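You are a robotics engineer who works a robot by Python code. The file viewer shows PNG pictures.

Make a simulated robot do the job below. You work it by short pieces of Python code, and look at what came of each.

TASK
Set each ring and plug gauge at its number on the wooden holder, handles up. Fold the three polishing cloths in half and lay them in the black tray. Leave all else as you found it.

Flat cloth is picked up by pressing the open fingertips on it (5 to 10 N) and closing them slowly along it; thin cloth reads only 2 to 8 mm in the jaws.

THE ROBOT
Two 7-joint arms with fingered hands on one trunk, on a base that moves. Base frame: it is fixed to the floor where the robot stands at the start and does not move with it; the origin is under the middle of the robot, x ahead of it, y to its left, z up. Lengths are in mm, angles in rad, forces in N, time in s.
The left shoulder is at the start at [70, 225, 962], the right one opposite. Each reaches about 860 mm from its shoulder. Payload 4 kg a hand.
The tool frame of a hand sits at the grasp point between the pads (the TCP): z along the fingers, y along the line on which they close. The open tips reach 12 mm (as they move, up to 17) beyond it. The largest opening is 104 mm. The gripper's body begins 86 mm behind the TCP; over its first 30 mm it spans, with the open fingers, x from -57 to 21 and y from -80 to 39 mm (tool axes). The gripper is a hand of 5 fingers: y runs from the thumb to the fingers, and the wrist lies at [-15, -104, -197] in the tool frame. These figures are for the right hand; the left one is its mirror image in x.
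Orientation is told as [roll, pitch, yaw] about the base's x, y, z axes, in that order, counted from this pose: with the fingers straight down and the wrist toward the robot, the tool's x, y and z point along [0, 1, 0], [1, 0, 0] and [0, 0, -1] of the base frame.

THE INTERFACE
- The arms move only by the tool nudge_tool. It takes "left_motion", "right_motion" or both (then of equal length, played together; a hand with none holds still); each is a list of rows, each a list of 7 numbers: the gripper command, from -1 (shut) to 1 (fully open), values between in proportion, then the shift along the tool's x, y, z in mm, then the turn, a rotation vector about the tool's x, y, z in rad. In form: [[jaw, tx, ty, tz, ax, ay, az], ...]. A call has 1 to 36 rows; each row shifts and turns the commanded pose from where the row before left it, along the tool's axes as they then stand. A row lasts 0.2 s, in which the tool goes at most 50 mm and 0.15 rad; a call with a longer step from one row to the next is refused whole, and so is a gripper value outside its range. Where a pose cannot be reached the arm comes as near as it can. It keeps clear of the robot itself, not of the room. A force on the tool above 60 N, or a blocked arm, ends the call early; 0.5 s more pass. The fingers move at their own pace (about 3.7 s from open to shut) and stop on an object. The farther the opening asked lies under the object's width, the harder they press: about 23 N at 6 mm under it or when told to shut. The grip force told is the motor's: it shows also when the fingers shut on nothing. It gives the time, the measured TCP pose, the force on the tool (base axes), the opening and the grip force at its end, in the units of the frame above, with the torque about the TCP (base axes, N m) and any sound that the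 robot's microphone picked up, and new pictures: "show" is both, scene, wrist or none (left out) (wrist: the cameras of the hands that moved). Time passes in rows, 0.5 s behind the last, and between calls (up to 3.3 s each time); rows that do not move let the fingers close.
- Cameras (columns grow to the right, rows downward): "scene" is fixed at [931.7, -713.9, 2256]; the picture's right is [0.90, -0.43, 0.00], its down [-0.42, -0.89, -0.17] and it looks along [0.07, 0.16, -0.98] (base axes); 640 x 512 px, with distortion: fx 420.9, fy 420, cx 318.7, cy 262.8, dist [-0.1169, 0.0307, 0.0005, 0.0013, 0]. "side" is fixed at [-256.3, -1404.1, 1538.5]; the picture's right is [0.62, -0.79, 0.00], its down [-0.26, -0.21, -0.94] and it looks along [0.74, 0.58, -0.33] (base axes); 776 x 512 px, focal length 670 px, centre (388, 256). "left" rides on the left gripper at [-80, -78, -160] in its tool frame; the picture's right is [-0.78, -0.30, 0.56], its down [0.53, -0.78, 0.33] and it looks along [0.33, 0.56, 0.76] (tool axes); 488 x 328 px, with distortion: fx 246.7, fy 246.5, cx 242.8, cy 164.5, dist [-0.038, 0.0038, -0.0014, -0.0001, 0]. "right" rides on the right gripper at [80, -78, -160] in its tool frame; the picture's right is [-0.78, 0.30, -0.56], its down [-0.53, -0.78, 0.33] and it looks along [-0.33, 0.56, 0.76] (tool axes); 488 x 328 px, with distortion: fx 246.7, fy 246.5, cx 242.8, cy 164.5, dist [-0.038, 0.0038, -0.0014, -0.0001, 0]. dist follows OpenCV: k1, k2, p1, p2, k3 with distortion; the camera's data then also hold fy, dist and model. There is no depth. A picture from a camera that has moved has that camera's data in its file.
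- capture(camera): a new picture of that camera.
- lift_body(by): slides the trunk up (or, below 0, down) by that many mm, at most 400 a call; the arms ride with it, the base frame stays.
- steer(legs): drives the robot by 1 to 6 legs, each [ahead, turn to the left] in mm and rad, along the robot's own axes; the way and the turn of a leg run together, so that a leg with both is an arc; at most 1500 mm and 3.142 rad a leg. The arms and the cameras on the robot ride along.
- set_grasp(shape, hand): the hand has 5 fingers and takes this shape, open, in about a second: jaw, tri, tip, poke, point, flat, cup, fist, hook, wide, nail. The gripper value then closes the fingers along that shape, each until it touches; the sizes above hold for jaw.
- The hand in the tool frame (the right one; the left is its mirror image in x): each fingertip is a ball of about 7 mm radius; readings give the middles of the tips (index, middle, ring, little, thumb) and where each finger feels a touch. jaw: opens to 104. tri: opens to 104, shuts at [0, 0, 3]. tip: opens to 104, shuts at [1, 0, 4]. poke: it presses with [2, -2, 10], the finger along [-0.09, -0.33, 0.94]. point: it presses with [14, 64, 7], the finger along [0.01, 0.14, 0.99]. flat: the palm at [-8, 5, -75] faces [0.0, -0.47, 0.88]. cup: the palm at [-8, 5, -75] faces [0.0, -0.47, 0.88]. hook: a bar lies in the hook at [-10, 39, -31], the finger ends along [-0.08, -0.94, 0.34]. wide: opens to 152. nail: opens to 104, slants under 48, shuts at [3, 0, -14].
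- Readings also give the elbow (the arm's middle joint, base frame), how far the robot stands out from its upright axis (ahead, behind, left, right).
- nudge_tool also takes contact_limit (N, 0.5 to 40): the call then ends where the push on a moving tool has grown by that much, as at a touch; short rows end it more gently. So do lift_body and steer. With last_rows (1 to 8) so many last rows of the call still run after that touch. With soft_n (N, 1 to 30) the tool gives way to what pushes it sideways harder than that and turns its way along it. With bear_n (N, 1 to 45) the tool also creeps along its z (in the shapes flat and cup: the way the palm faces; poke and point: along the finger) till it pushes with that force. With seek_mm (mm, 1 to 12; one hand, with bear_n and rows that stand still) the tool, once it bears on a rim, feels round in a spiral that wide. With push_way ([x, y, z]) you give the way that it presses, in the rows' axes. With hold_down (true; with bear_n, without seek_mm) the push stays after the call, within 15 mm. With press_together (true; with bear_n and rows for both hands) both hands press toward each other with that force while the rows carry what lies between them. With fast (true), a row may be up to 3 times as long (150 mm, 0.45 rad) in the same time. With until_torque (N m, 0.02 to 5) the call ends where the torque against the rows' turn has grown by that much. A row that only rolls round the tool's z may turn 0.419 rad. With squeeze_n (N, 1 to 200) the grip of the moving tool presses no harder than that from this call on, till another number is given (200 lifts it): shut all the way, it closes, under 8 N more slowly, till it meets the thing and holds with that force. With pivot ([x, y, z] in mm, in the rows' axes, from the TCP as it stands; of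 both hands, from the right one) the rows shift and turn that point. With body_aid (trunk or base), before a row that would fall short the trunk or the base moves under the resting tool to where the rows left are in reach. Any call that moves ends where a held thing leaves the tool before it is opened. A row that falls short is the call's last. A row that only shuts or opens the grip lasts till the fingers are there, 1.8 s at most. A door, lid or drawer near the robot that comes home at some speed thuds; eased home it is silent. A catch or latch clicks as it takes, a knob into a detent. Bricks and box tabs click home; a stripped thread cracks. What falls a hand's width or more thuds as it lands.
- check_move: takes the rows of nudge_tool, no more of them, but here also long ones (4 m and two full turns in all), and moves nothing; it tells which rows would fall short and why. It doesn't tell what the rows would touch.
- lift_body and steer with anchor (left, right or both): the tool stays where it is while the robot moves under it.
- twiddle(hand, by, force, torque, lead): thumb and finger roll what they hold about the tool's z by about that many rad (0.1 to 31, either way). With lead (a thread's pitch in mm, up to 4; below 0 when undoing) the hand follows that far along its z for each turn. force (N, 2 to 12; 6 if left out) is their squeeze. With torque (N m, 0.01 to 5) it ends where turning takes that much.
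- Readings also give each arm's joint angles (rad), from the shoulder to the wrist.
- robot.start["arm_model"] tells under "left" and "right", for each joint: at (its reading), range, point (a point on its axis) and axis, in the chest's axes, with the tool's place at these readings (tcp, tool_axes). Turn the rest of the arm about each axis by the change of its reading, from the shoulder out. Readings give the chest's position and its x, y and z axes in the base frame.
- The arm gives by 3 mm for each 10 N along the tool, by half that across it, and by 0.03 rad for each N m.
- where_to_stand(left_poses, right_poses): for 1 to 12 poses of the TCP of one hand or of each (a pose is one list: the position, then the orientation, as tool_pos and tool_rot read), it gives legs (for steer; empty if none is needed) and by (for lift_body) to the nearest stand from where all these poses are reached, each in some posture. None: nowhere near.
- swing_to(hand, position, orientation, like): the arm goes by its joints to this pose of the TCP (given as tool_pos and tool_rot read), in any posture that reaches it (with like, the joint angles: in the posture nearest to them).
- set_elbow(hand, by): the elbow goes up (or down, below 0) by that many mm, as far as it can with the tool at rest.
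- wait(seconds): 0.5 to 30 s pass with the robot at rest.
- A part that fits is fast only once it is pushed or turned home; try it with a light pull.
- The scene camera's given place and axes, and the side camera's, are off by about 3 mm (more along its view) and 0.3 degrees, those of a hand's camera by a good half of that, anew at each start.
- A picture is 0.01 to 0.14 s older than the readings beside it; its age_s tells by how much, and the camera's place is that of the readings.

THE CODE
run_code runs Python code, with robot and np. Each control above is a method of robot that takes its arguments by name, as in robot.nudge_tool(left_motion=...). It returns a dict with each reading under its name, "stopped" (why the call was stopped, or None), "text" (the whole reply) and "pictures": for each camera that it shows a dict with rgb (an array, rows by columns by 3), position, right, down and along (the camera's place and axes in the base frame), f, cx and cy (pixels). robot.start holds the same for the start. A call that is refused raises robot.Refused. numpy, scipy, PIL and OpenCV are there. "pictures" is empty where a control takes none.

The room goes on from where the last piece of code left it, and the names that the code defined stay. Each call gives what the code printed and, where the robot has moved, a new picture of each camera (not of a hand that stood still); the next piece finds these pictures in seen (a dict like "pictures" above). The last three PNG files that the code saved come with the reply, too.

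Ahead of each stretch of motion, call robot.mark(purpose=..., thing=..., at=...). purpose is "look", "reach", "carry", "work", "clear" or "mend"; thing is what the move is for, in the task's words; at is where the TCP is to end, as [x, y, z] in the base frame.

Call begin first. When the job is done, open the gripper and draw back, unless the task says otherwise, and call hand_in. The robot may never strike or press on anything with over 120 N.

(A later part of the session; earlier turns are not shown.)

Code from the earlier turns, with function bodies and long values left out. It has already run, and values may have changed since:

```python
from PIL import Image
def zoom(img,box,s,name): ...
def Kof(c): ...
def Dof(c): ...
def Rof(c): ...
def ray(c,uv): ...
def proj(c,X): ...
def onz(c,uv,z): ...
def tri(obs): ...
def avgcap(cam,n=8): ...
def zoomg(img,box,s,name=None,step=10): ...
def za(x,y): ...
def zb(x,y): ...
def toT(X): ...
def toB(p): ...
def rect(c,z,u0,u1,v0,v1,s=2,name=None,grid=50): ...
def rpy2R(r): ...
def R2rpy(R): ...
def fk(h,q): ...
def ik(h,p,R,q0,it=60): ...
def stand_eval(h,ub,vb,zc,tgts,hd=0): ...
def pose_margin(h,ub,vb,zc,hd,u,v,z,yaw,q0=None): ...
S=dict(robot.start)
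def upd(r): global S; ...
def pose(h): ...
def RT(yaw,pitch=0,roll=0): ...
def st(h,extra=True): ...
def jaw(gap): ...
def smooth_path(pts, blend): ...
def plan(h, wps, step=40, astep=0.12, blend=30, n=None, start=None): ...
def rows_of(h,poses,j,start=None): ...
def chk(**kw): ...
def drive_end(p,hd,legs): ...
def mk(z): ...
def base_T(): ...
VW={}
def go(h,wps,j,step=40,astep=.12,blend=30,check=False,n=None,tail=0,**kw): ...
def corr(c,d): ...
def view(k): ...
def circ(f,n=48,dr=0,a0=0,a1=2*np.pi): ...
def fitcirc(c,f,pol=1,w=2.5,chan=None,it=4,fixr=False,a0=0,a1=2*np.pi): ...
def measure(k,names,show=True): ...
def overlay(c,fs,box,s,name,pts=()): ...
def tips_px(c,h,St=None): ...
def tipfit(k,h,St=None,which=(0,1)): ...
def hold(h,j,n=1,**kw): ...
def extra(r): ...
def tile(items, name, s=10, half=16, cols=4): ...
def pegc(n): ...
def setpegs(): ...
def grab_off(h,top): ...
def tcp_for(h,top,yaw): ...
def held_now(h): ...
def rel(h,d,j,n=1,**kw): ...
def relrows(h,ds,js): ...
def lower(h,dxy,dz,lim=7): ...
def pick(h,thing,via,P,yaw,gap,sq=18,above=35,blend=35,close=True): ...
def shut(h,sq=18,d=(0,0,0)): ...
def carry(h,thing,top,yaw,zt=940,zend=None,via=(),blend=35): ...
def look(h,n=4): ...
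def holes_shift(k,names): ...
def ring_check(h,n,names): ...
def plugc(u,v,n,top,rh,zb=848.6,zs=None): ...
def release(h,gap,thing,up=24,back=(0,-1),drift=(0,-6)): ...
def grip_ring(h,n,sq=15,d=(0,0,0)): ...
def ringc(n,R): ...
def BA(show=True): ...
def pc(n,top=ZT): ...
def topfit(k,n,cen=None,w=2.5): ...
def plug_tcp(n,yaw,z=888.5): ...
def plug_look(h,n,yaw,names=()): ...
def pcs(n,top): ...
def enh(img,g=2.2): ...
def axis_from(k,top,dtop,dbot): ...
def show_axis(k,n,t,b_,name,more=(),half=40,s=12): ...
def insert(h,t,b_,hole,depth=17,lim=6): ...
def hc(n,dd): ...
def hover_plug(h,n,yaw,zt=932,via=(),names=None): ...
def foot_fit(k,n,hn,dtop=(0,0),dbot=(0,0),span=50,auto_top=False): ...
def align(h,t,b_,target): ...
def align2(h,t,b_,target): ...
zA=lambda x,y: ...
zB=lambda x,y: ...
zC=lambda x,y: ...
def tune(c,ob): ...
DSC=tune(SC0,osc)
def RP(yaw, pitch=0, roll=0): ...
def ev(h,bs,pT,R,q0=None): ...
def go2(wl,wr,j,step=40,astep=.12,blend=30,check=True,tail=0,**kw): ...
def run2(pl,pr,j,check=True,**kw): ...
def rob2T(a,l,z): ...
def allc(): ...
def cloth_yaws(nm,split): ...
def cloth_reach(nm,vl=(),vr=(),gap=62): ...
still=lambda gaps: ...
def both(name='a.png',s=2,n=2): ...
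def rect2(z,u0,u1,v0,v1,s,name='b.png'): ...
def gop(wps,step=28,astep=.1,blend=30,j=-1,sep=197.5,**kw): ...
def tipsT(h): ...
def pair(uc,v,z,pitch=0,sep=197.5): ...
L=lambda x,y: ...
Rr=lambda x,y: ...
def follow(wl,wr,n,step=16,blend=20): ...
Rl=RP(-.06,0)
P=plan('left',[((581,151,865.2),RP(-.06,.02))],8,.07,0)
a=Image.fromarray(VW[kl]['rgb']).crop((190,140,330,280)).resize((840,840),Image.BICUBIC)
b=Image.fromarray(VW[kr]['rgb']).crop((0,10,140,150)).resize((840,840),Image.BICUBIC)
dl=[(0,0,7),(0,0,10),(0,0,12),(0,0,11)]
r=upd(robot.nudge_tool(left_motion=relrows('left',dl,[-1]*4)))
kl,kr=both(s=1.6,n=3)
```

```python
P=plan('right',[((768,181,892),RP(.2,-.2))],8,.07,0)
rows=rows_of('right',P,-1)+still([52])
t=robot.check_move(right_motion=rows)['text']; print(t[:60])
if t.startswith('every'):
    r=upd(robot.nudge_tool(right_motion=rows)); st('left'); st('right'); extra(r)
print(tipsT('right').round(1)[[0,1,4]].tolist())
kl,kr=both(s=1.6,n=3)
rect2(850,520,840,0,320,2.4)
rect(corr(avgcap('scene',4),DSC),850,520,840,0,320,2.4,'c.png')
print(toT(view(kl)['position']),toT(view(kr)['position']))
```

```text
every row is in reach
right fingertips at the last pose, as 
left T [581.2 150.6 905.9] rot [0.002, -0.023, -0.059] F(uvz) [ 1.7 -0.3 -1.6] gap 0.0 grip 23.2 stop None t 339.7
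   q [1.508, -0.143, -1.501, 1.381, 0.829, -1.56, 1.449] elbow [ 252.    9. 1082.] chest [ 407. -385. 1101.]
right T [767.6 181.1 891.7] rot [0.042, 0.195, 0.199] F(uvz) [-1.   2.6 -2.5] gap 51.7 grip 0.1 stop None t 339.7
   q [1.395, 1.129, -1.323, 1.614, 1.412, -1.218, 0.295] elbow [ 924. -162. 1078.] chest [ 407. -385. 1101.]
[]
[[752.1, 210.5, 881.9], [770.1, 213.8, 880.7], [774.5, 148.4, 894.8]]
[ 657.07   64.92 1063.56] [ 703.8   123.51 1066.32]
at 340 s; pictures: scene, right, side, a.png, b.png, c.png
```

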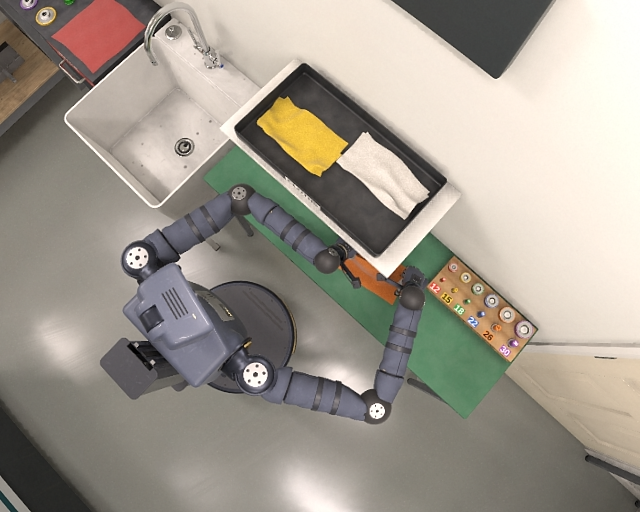

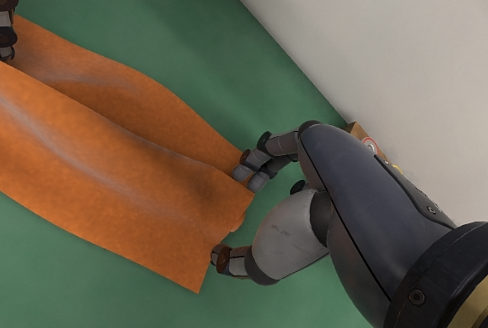

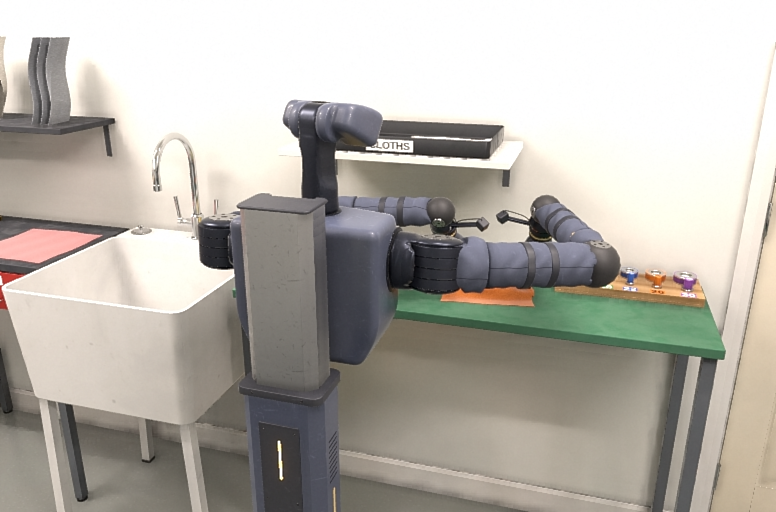

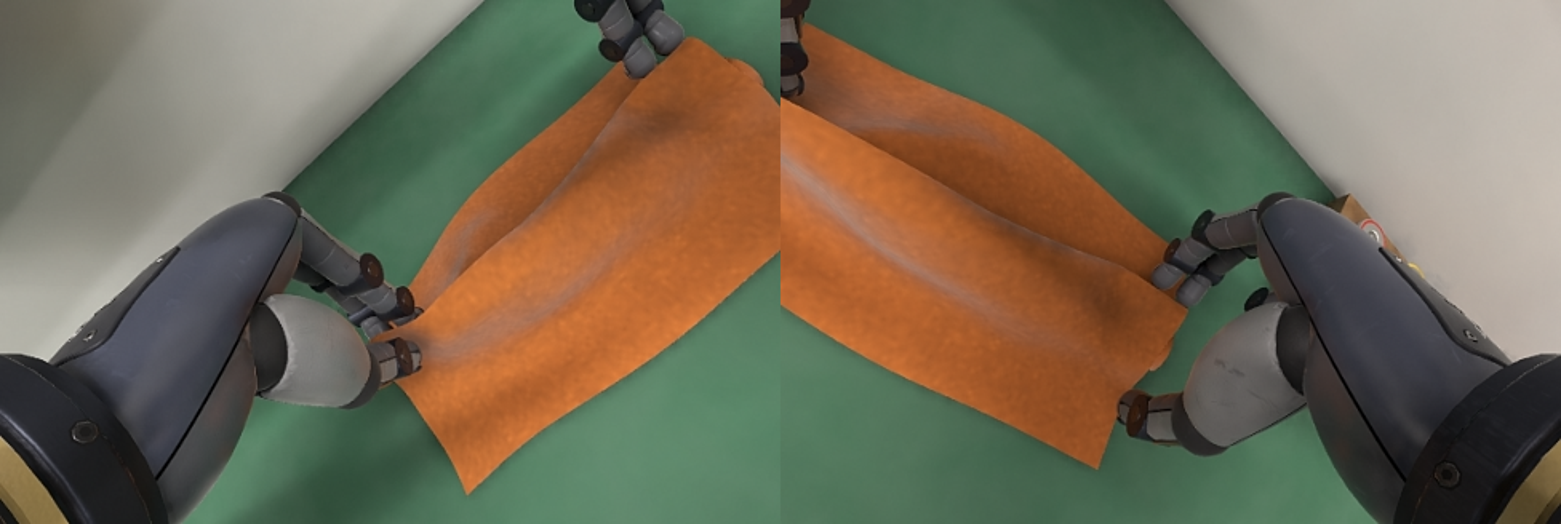

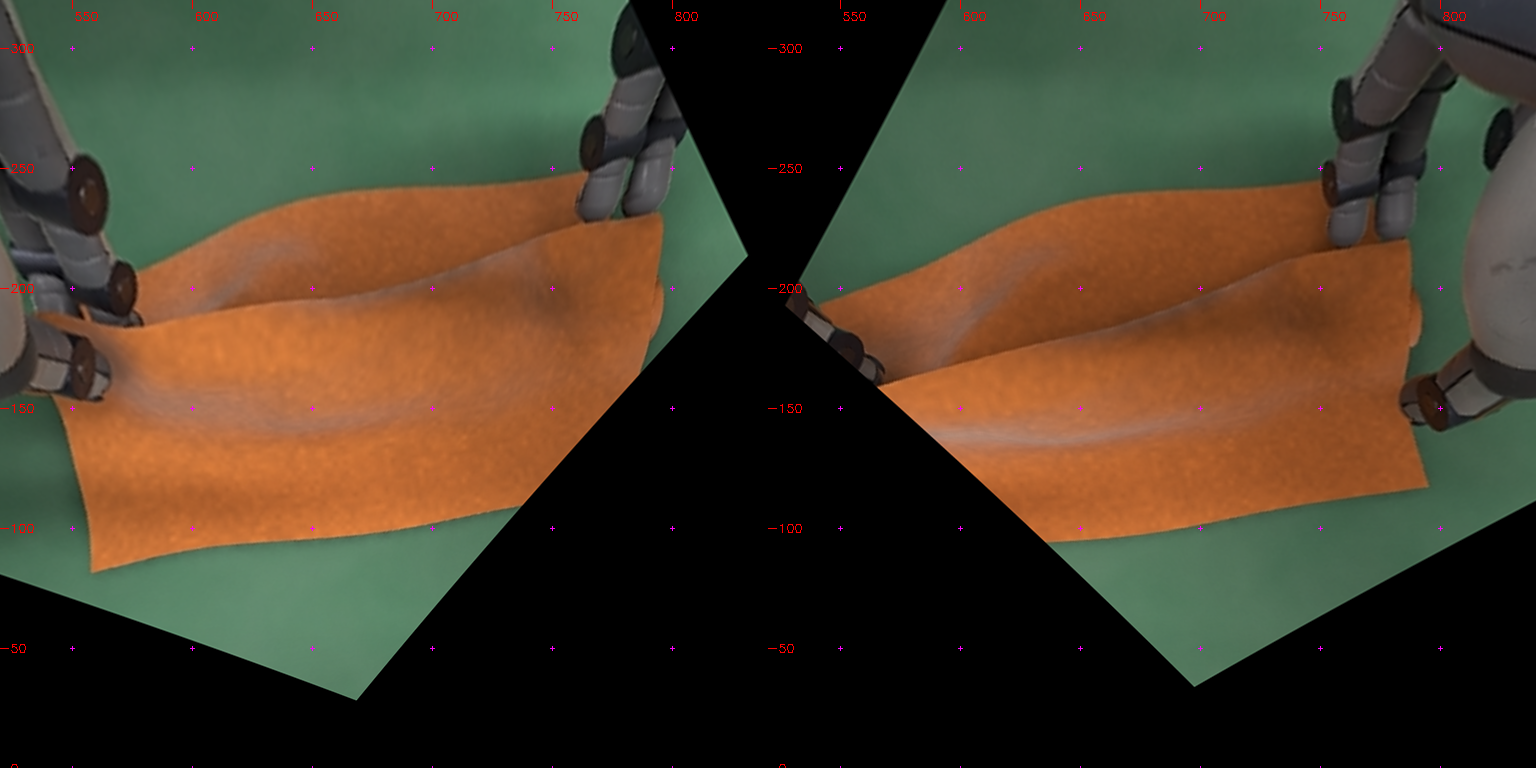

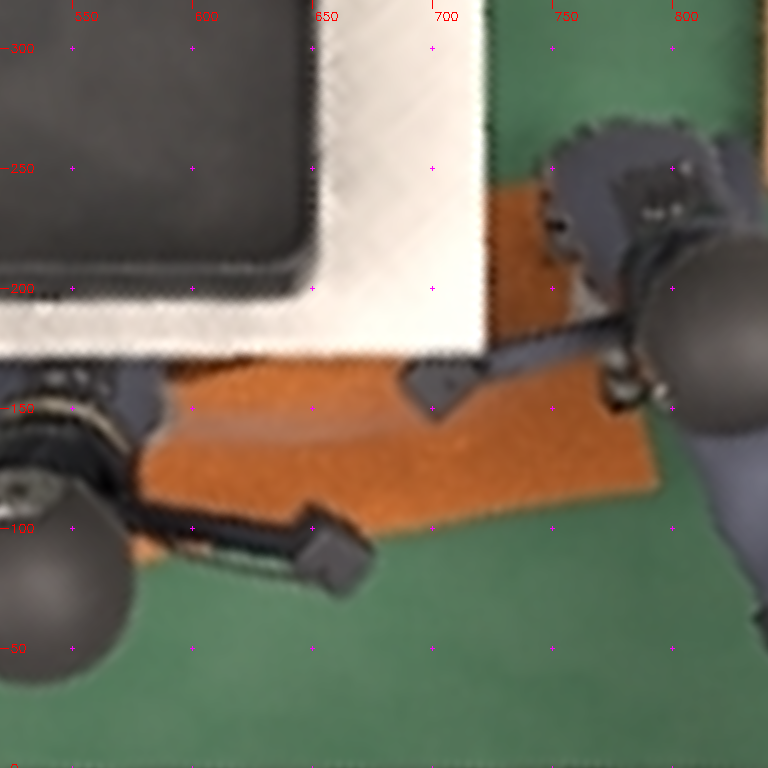

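```python
wr=[((767,178,902),RP(.22,.02)),((766,163,896),RP(.2,.36)),((765,162,877),RP(.18,.4))]
wl=[((581,150.6,906),RP(-.14,.02))]
n=9
pr=plan('right',wr,10,.1,10,n); pl=plan('left',wl,10,.1,10,3); pl+= [pl[-1]]*(n-3)
rl=rows_of('left',pl,-1); rr=rows_of('right',pr,jaw(52))
t=robot.check_move(left_motion=rl,right_motion=rr)['text']; print(t[:60], np.linalg.norm(np.array(rr)[:,4:],axis=1).max())
if t.startswith('every'):
    r=upd(robot.nudge_tool(left_motion=rl,right_motion=rr)); st('right'); extra(r)
    print(tipsT('right').round(1)[[0,1,4]].tolist())
    ds=[(0,0,0)]*3+[(0,-4,0)]+[(.3,-7,0)]*5+[(0,-3,0)]
    r=upd(robot.nudge_tool(right_motion=relrows('right',ds,[jaw(52)]*len(ds)),bear_n=4)); st('left'); st('right'); extra(r)
    print(tipsT('right').round(1)[[0,1,4]].tolist())
kl,kr=both(s=1.6,n=3)
rect2(850,520,840,0,320,2.4)
print(toT(view(kl)['position']),toT(view(kr)['position']))
```

```text
every row is in reach
left fingertips at the last pose, as n 0.09240930714980028
right T [765.1 160.8 876.9] rot [-0.07, -0.389, 0.201] F(uvz) [-1.  -0.4 -2. ] gap 51.9 grip 0.1 stop None t 342.0
   q [1.089, 1.459, -1.328, 2.07, 0.583, -0.567, 0.923] elbow [ 959. -268. 1079.] chest [ 407. -385. 1101.]
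[]
[[749.9, 190.7, 885.3], [767.9, 194.1, 886.1], [771.7, 131.9, 861.1]]
left T [579.9 151.1 906. ] rot [0.004, -0.023, -0.138] F(uvz) [ 1.7 -0.7 -1.2] gap 0.0 grip 23.1 stop None t 344.5
   q [1.504, -0.117, -1.497, 1.403, 0.836, -1.515, 1.379] elbow [ 243.   11. 1081.] chest [ 406. -385. 1101.]
right T [765.6 128.3 871.5] rot [-0.077, -0.398, 0.206] F(uvz) [-1.5 11.1 12.6] gap 53.6 grip 0.1 stop None t 344.5
   q [1.026, 1.55, -1.332, 2.168, 0.445, -0.536, 1.052] elbow [ 962. -295. 1092.] chest [ 406. -385. 1101.]
['right_touch: [-, -, -, -, [4.1, -29.7, 11.0]]']
[[750.2, 158.1, 880.2], [768.2, 161.5, 881.0], [770.4, 106.0, 859.3]]
[ 648.54   59.65 1063.66] [700.96 -18.43 983.09]
at 345 s; pictures: scene, right, left, side, a.png, b.png
```

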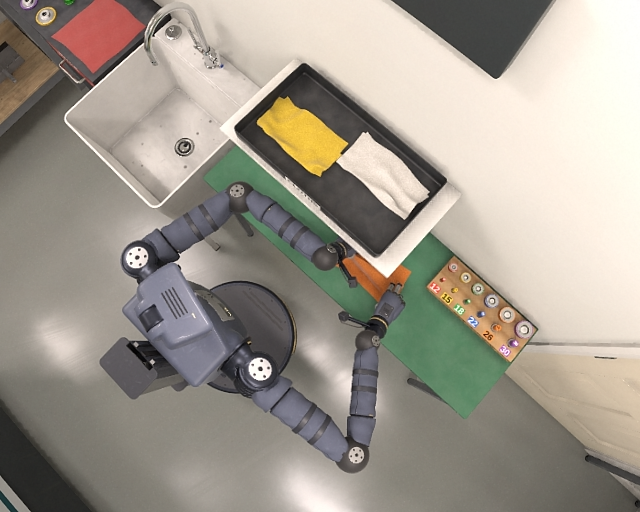

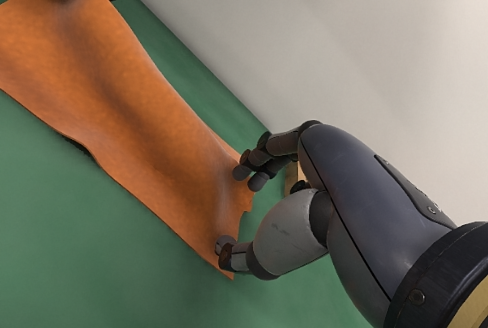

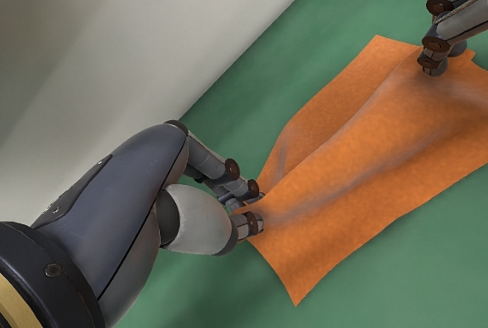

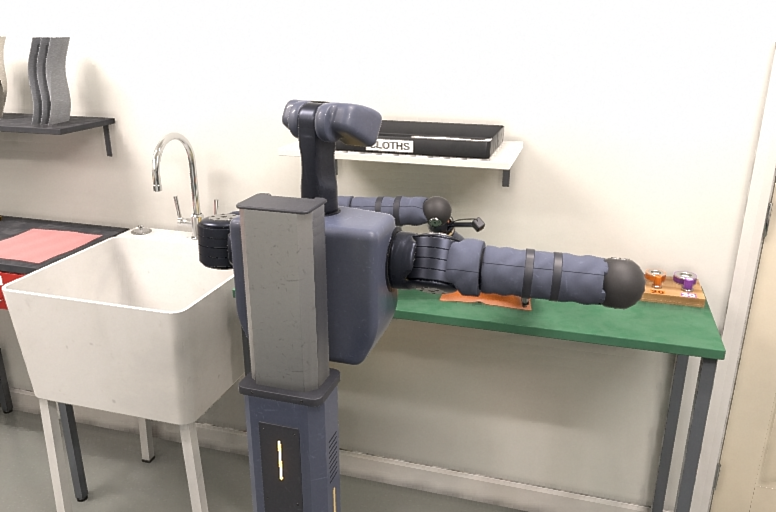

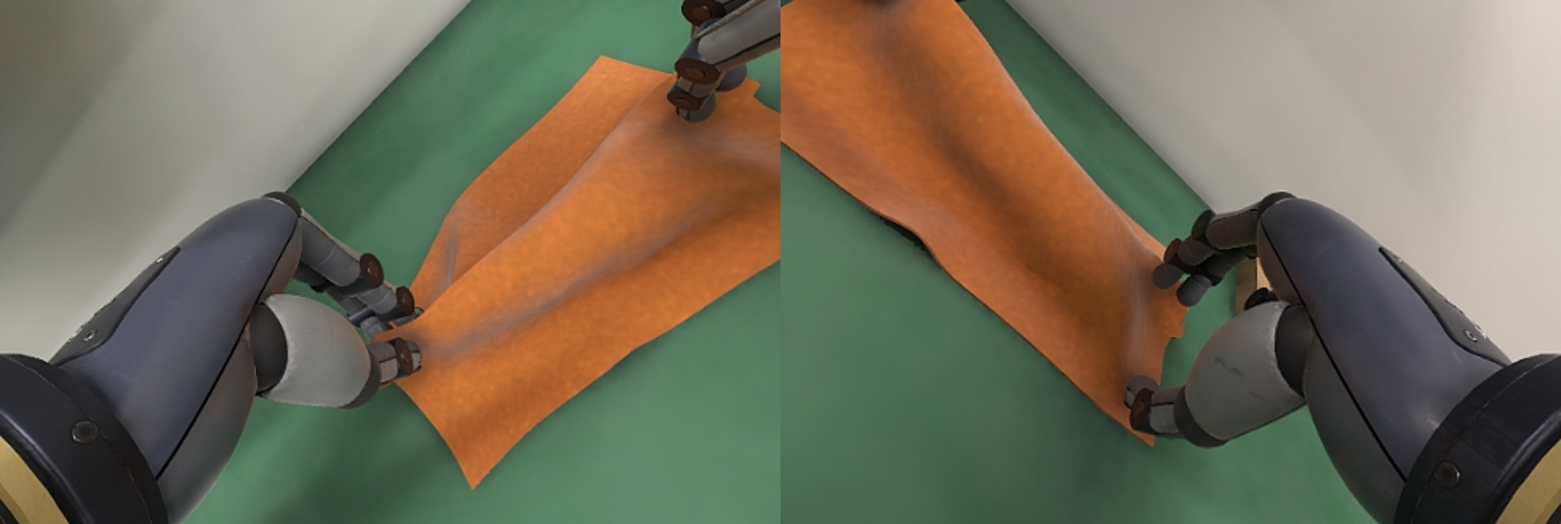

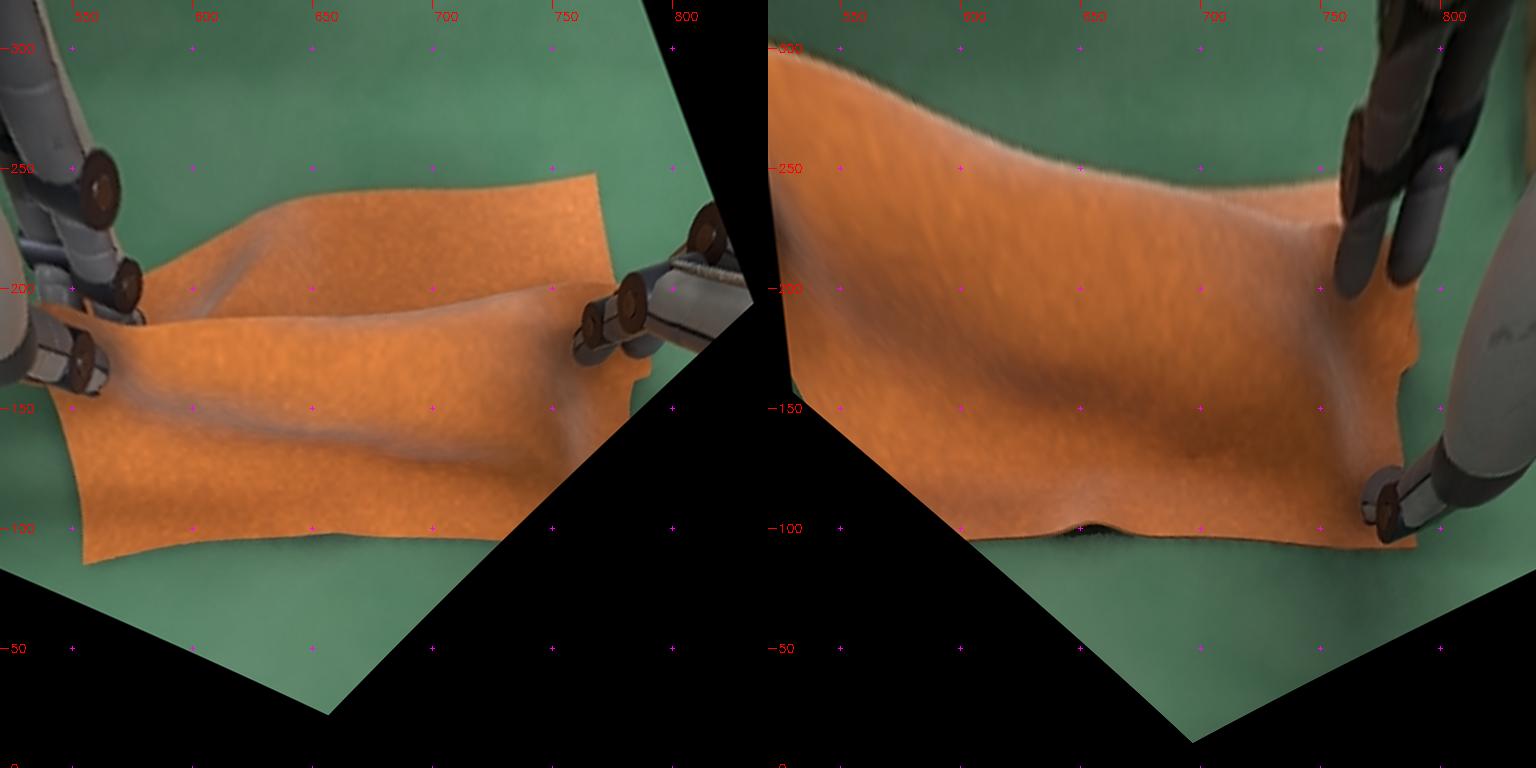

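```python
pa,Ra=pose('right'); T0=toT(pa)
wr=[(T0+[0,-3,2.2],Ra),(T0+[0,-9,2.6],Ra),(T0+[0,-14,2.8],Ra),(T0+[0,-14,12],Ra)]
pr=[(toB(p),R) for p,R in wr]
pr+=plan('right',[((764,135,902),RP(.2,.25)),((762,165,897),RP(.2,.0))],14,.09,15,start=pr[-1])
r=upd(robot.nudge_tool(right_motion=rows_of('right',pr,jaw(52)))); st('left'); st('right'); extra(r)
print(tipsT('right').round(1)[[0,1,4]].tolist())
kl,kr=both(s=1.6,n=3)
rect2(850,520,840,0,320,2.4)
print(toT(view(kl)['position']),toT(view(kr)['position']))
```

```text
left T [580.8 151.2 905.9] rot [0.005, -0.023, -0.139] F(uvz) [ 0.  -0.2 -0.4] gap 0.0 grip 22.8 stop None t 347.1
   q [1.504, -0.117, -1.497, 1.403, 0.836, -1.515, 1.379] elbow [ 243.   11. 1081.] chest [ 407. -385. 1101.]
right T [762.8 161.1 888.9] rot [0.005, 0.009, 0.196] F(uvz) [-1.   1.2 -1.2] gap 50.4 grip 0.2 stop None t 347.1
   q [1.208, 1.276, -1.183, 1.861, 1.244, -1.044, 0.417] elbow [ 944. -211. 1068.] chest [ 407. -385. 1101.]
[]
[[747.2, 191.7, 884.8], [765.3, 195.3, 884.3], [769.4, 128.8, 886.6]]
[ 649.93   59.64 1063.46] [ 699.17   71.41 1049.44]
at 347 s; pictures: scene, right, side, a.png, b.png
```

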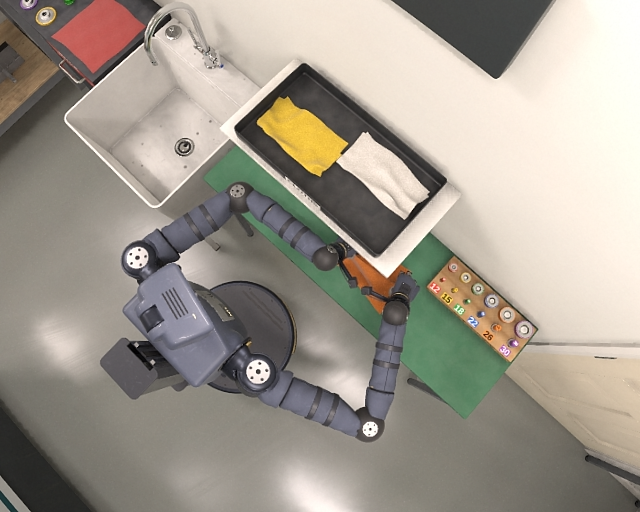

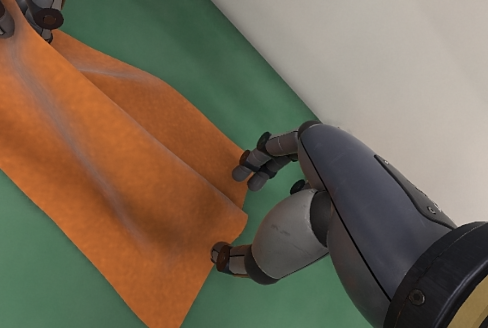

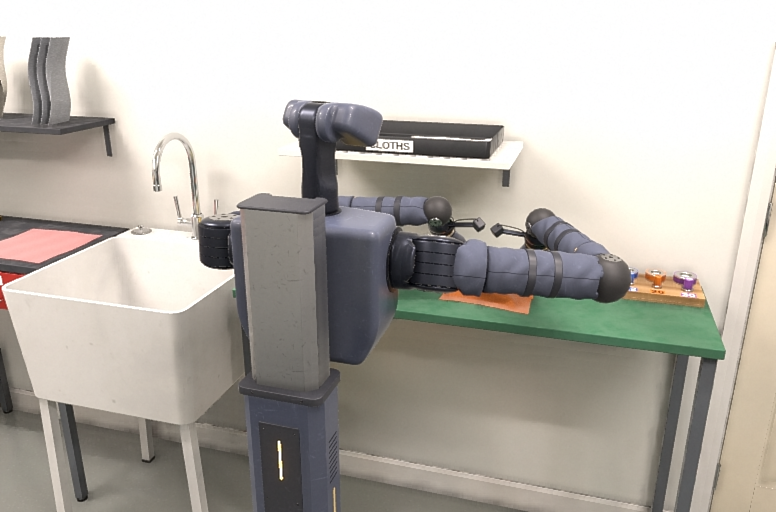

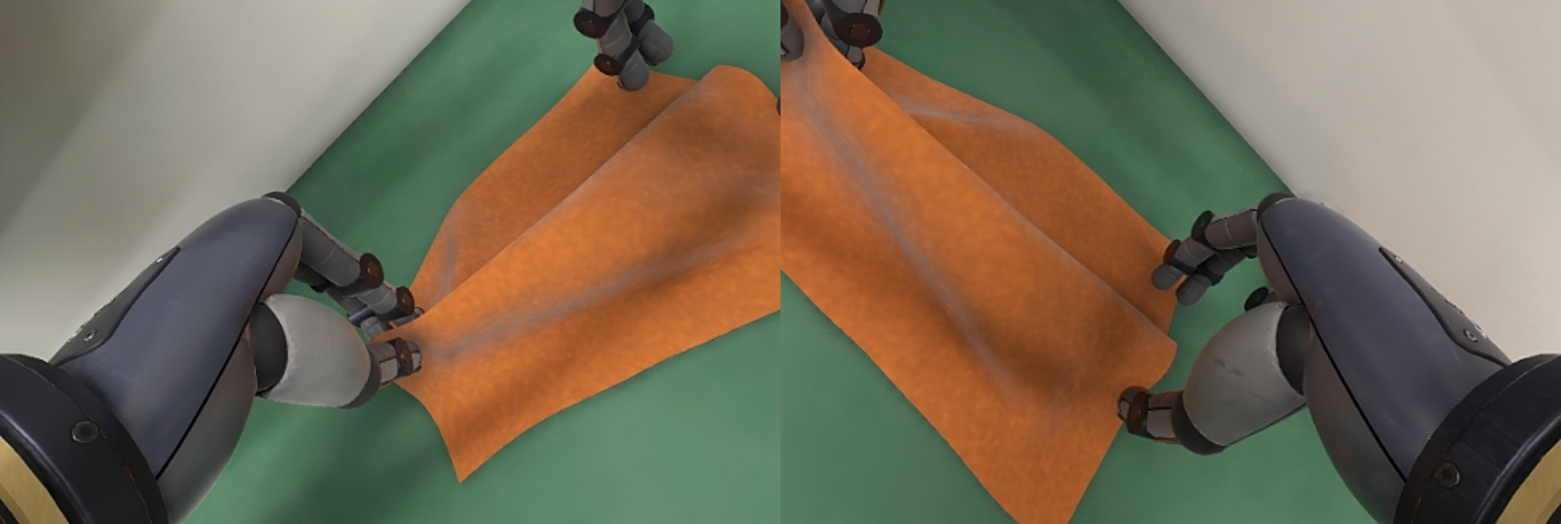

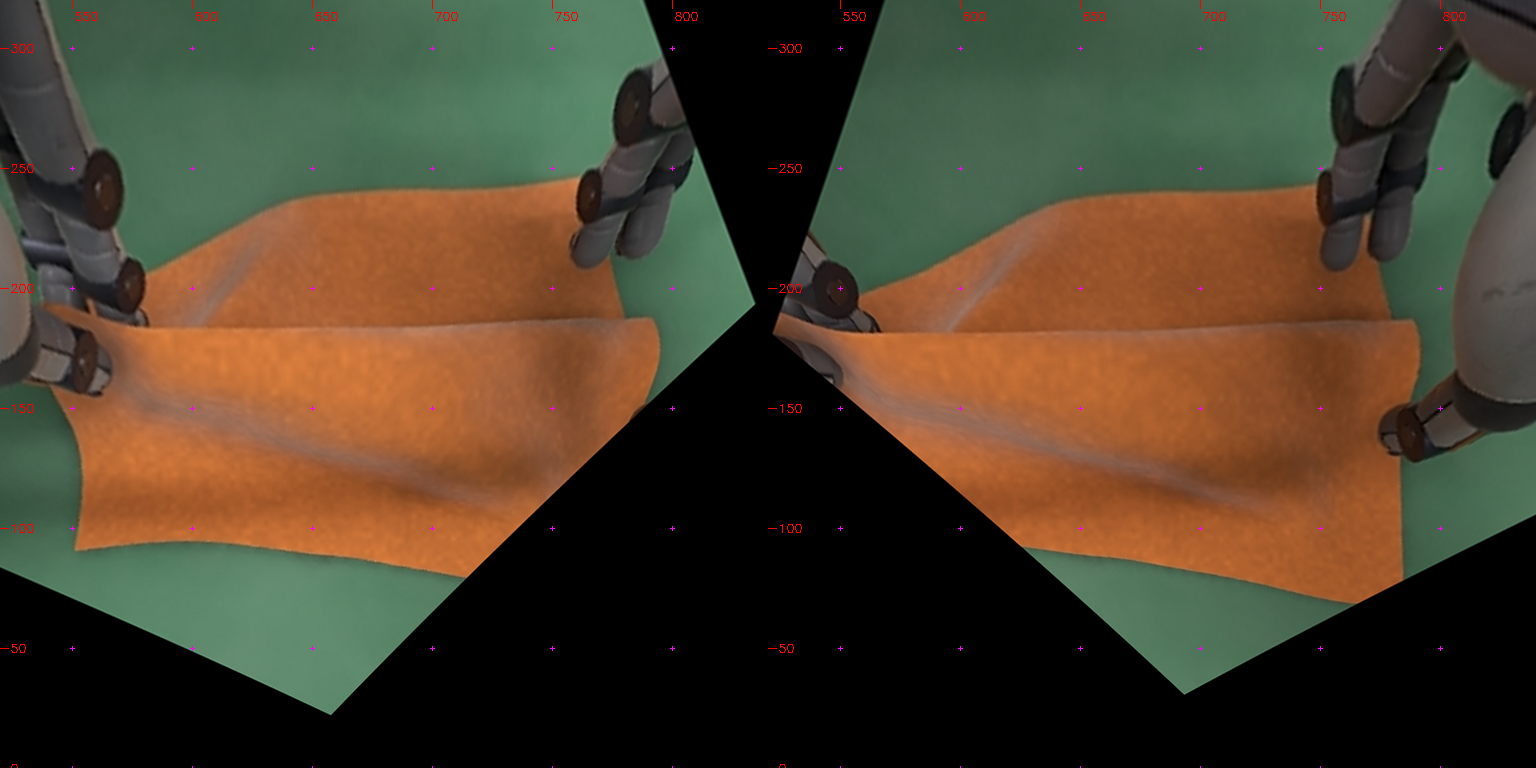

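```python
P=plan('right',[((760,178,888),RP(.23,-.28)),((758,169,873),RP(.25,-.4))],8,.08,8)
rows=rows_of('right',P+[P[-1]],[jaw(44),jaw(40)]+[jaw(33)]*20)
t=robot.check_move(right_motion=rows)['text']; print(t[:60])
if t.startswith('every'):
    r=upd(robot.nudge_tool(right_motion=rows)); st('left'); st('right'); extra(r)
print(tipsT('right').round(1)[[0,1,4]].tolist())
kl,kr=both(s=1.6,n=3)
a=Image.fromarray(VW[kl]['rgb']).crop((370,0,488,118)).resize((840,840),Image.BICUBIC)
b=Image.fromarray(VW[kr]['rgb']).crop((165,135,305,275)).resize((840,840),Image.BICUBIC)
Image.fromarray(np.concatenate([np.array(a),np.array(b)],1)).save('b.png')
```

```text
every row is in reach
right fingertips at the last pose, as 
left T [580.9 151.2 905.9] rot [0.005, -0.021, -0.139] F(uvz) [0.2 0.3 0.1] gap 0.0 grip 22.8 stop None t 348.8
   q [1.504, -0.117, -1.497, 1.403, 0.836, -1.515, 1.379] elbow [ 243.   11. 1081.] chest [ 407. -385. 1101.]
right T [758.5 168.9 873.3] rot [0.103, 0.386, 0.273] F(uvz) [ 1.   3.1 -1.1] gap 33.1 grip 0.0 stop None t 348.8
   q [1.304, 1.016, -1.203, 1.473, 1.463, -1.422, 0.194] elbow [ 905. -135. 1058.] chest [ 407. -385. 1101.]
[]
[[744.9, 185.9, 860.5], [761.8, 190.9, 860.6], [765.1, 145.5, 879.5]]
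at 349 s; pictures: scene, right, side, a.png, b.png
```

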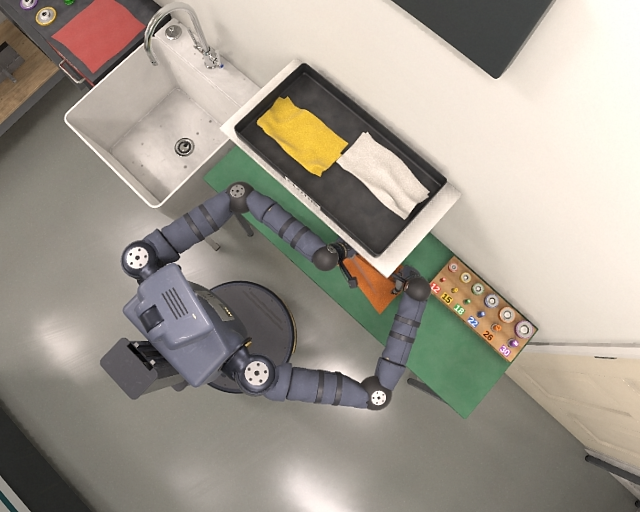

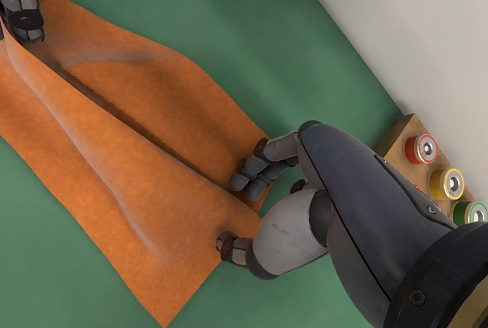

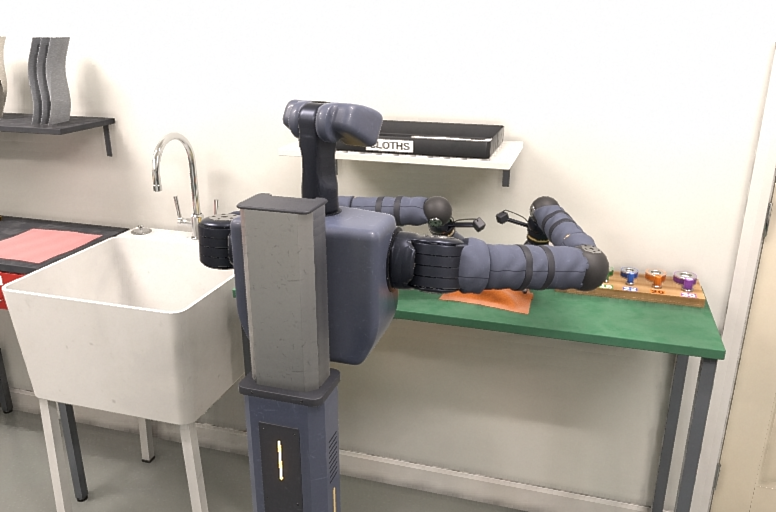

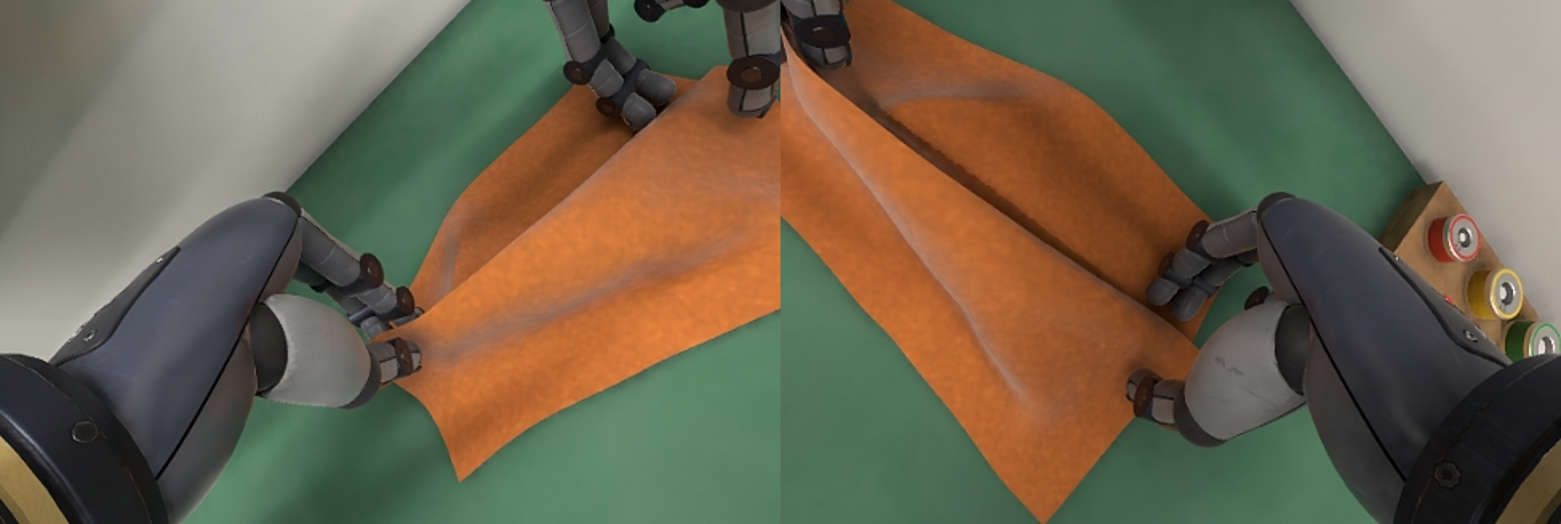

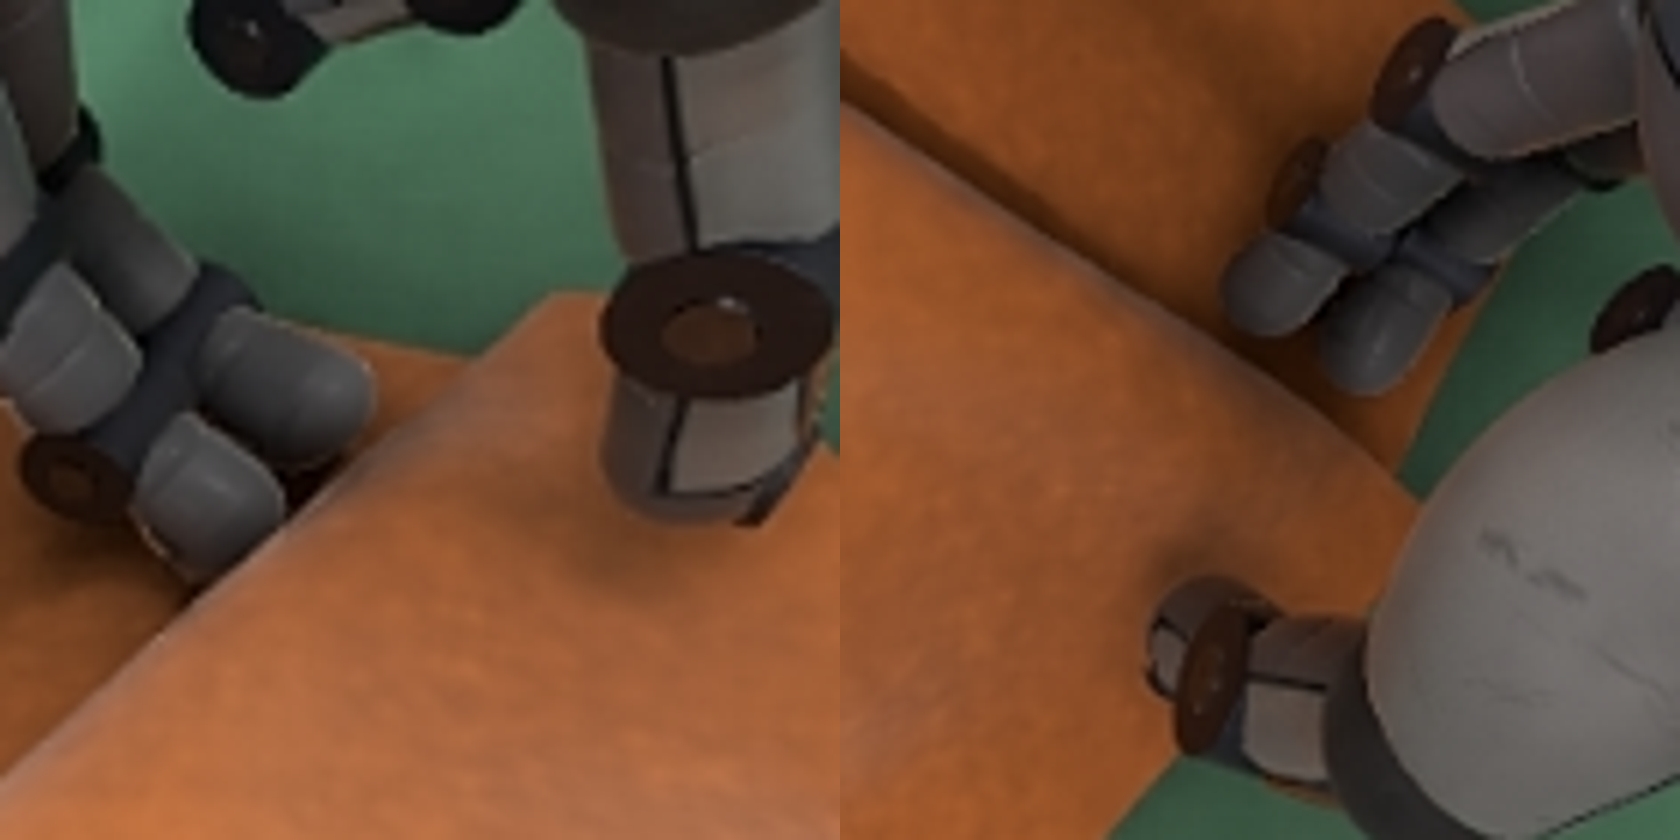

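```python
rows=relrows('right',[(0,-3,.7),(0,-3,.6)],[jaw(33)]*2)+[[-1,0,0,0,0,0,0]]*2
r=upd(robot.nudge_tool(right_motion=rows)); st('left'); st('right'); extra(r)
print(S['right_fingertips'])
kl,kr=both(s=1.6,n=3)
rect2(850,520,840,0,320,2.4)
a=Image.fromarray(VW[kl]['rgb']).crop((370,0,488,118)).resize((840,840),Image.BICUBIC)
b=Image.fromarray(VW[kr]['rgb']).crop((165,135,305,275)).resize((840,840),Image.BICUBIC)
Image.fromarray(np.concatenate([np.array(a),np.array(b)],1)).save('c.png')
```

```text
left T [580.9 151.  905.9] rot [0.005, -0.021, -0.139] F(uvz) [1.  0.4 0. ] gap 0.0 grip 23.2 stop None t 352.4
   q [1.504, -0.117, -1.497, 1.403, 0.836, -1.515, 1.379] elbow [ 244.   11. 1081.] chest [ 407. -385. 1101.]
right T [758.4 163.3 874.9] rot [0.103, 0.384, 0.271] F(uvz) [-1.   0.6 -1. ] gap 0.0 grip 22.7 stop None t 352.4
   q [1.326, 1.038, -1.239, 1.503, 1.478, -1.408, 0.208] elbow [ 908. -139. 1063.] chest [ 407. -385. 1101.]
['left_mean force: [0.64, -0.7, 0.03]', 'right_mean force: [0.3, 1.02, -0.96]']
[[8.0, 0.7, 2.6], [-8.3, 1.6, 4.2], [-24.2, -7.0, -61.7], [-36.2, -6.8, -68.3], [-0.5, -8.9, 4.1]]
at 352 s; pictures: scene, right, side, a.png, b.png, c.png
```

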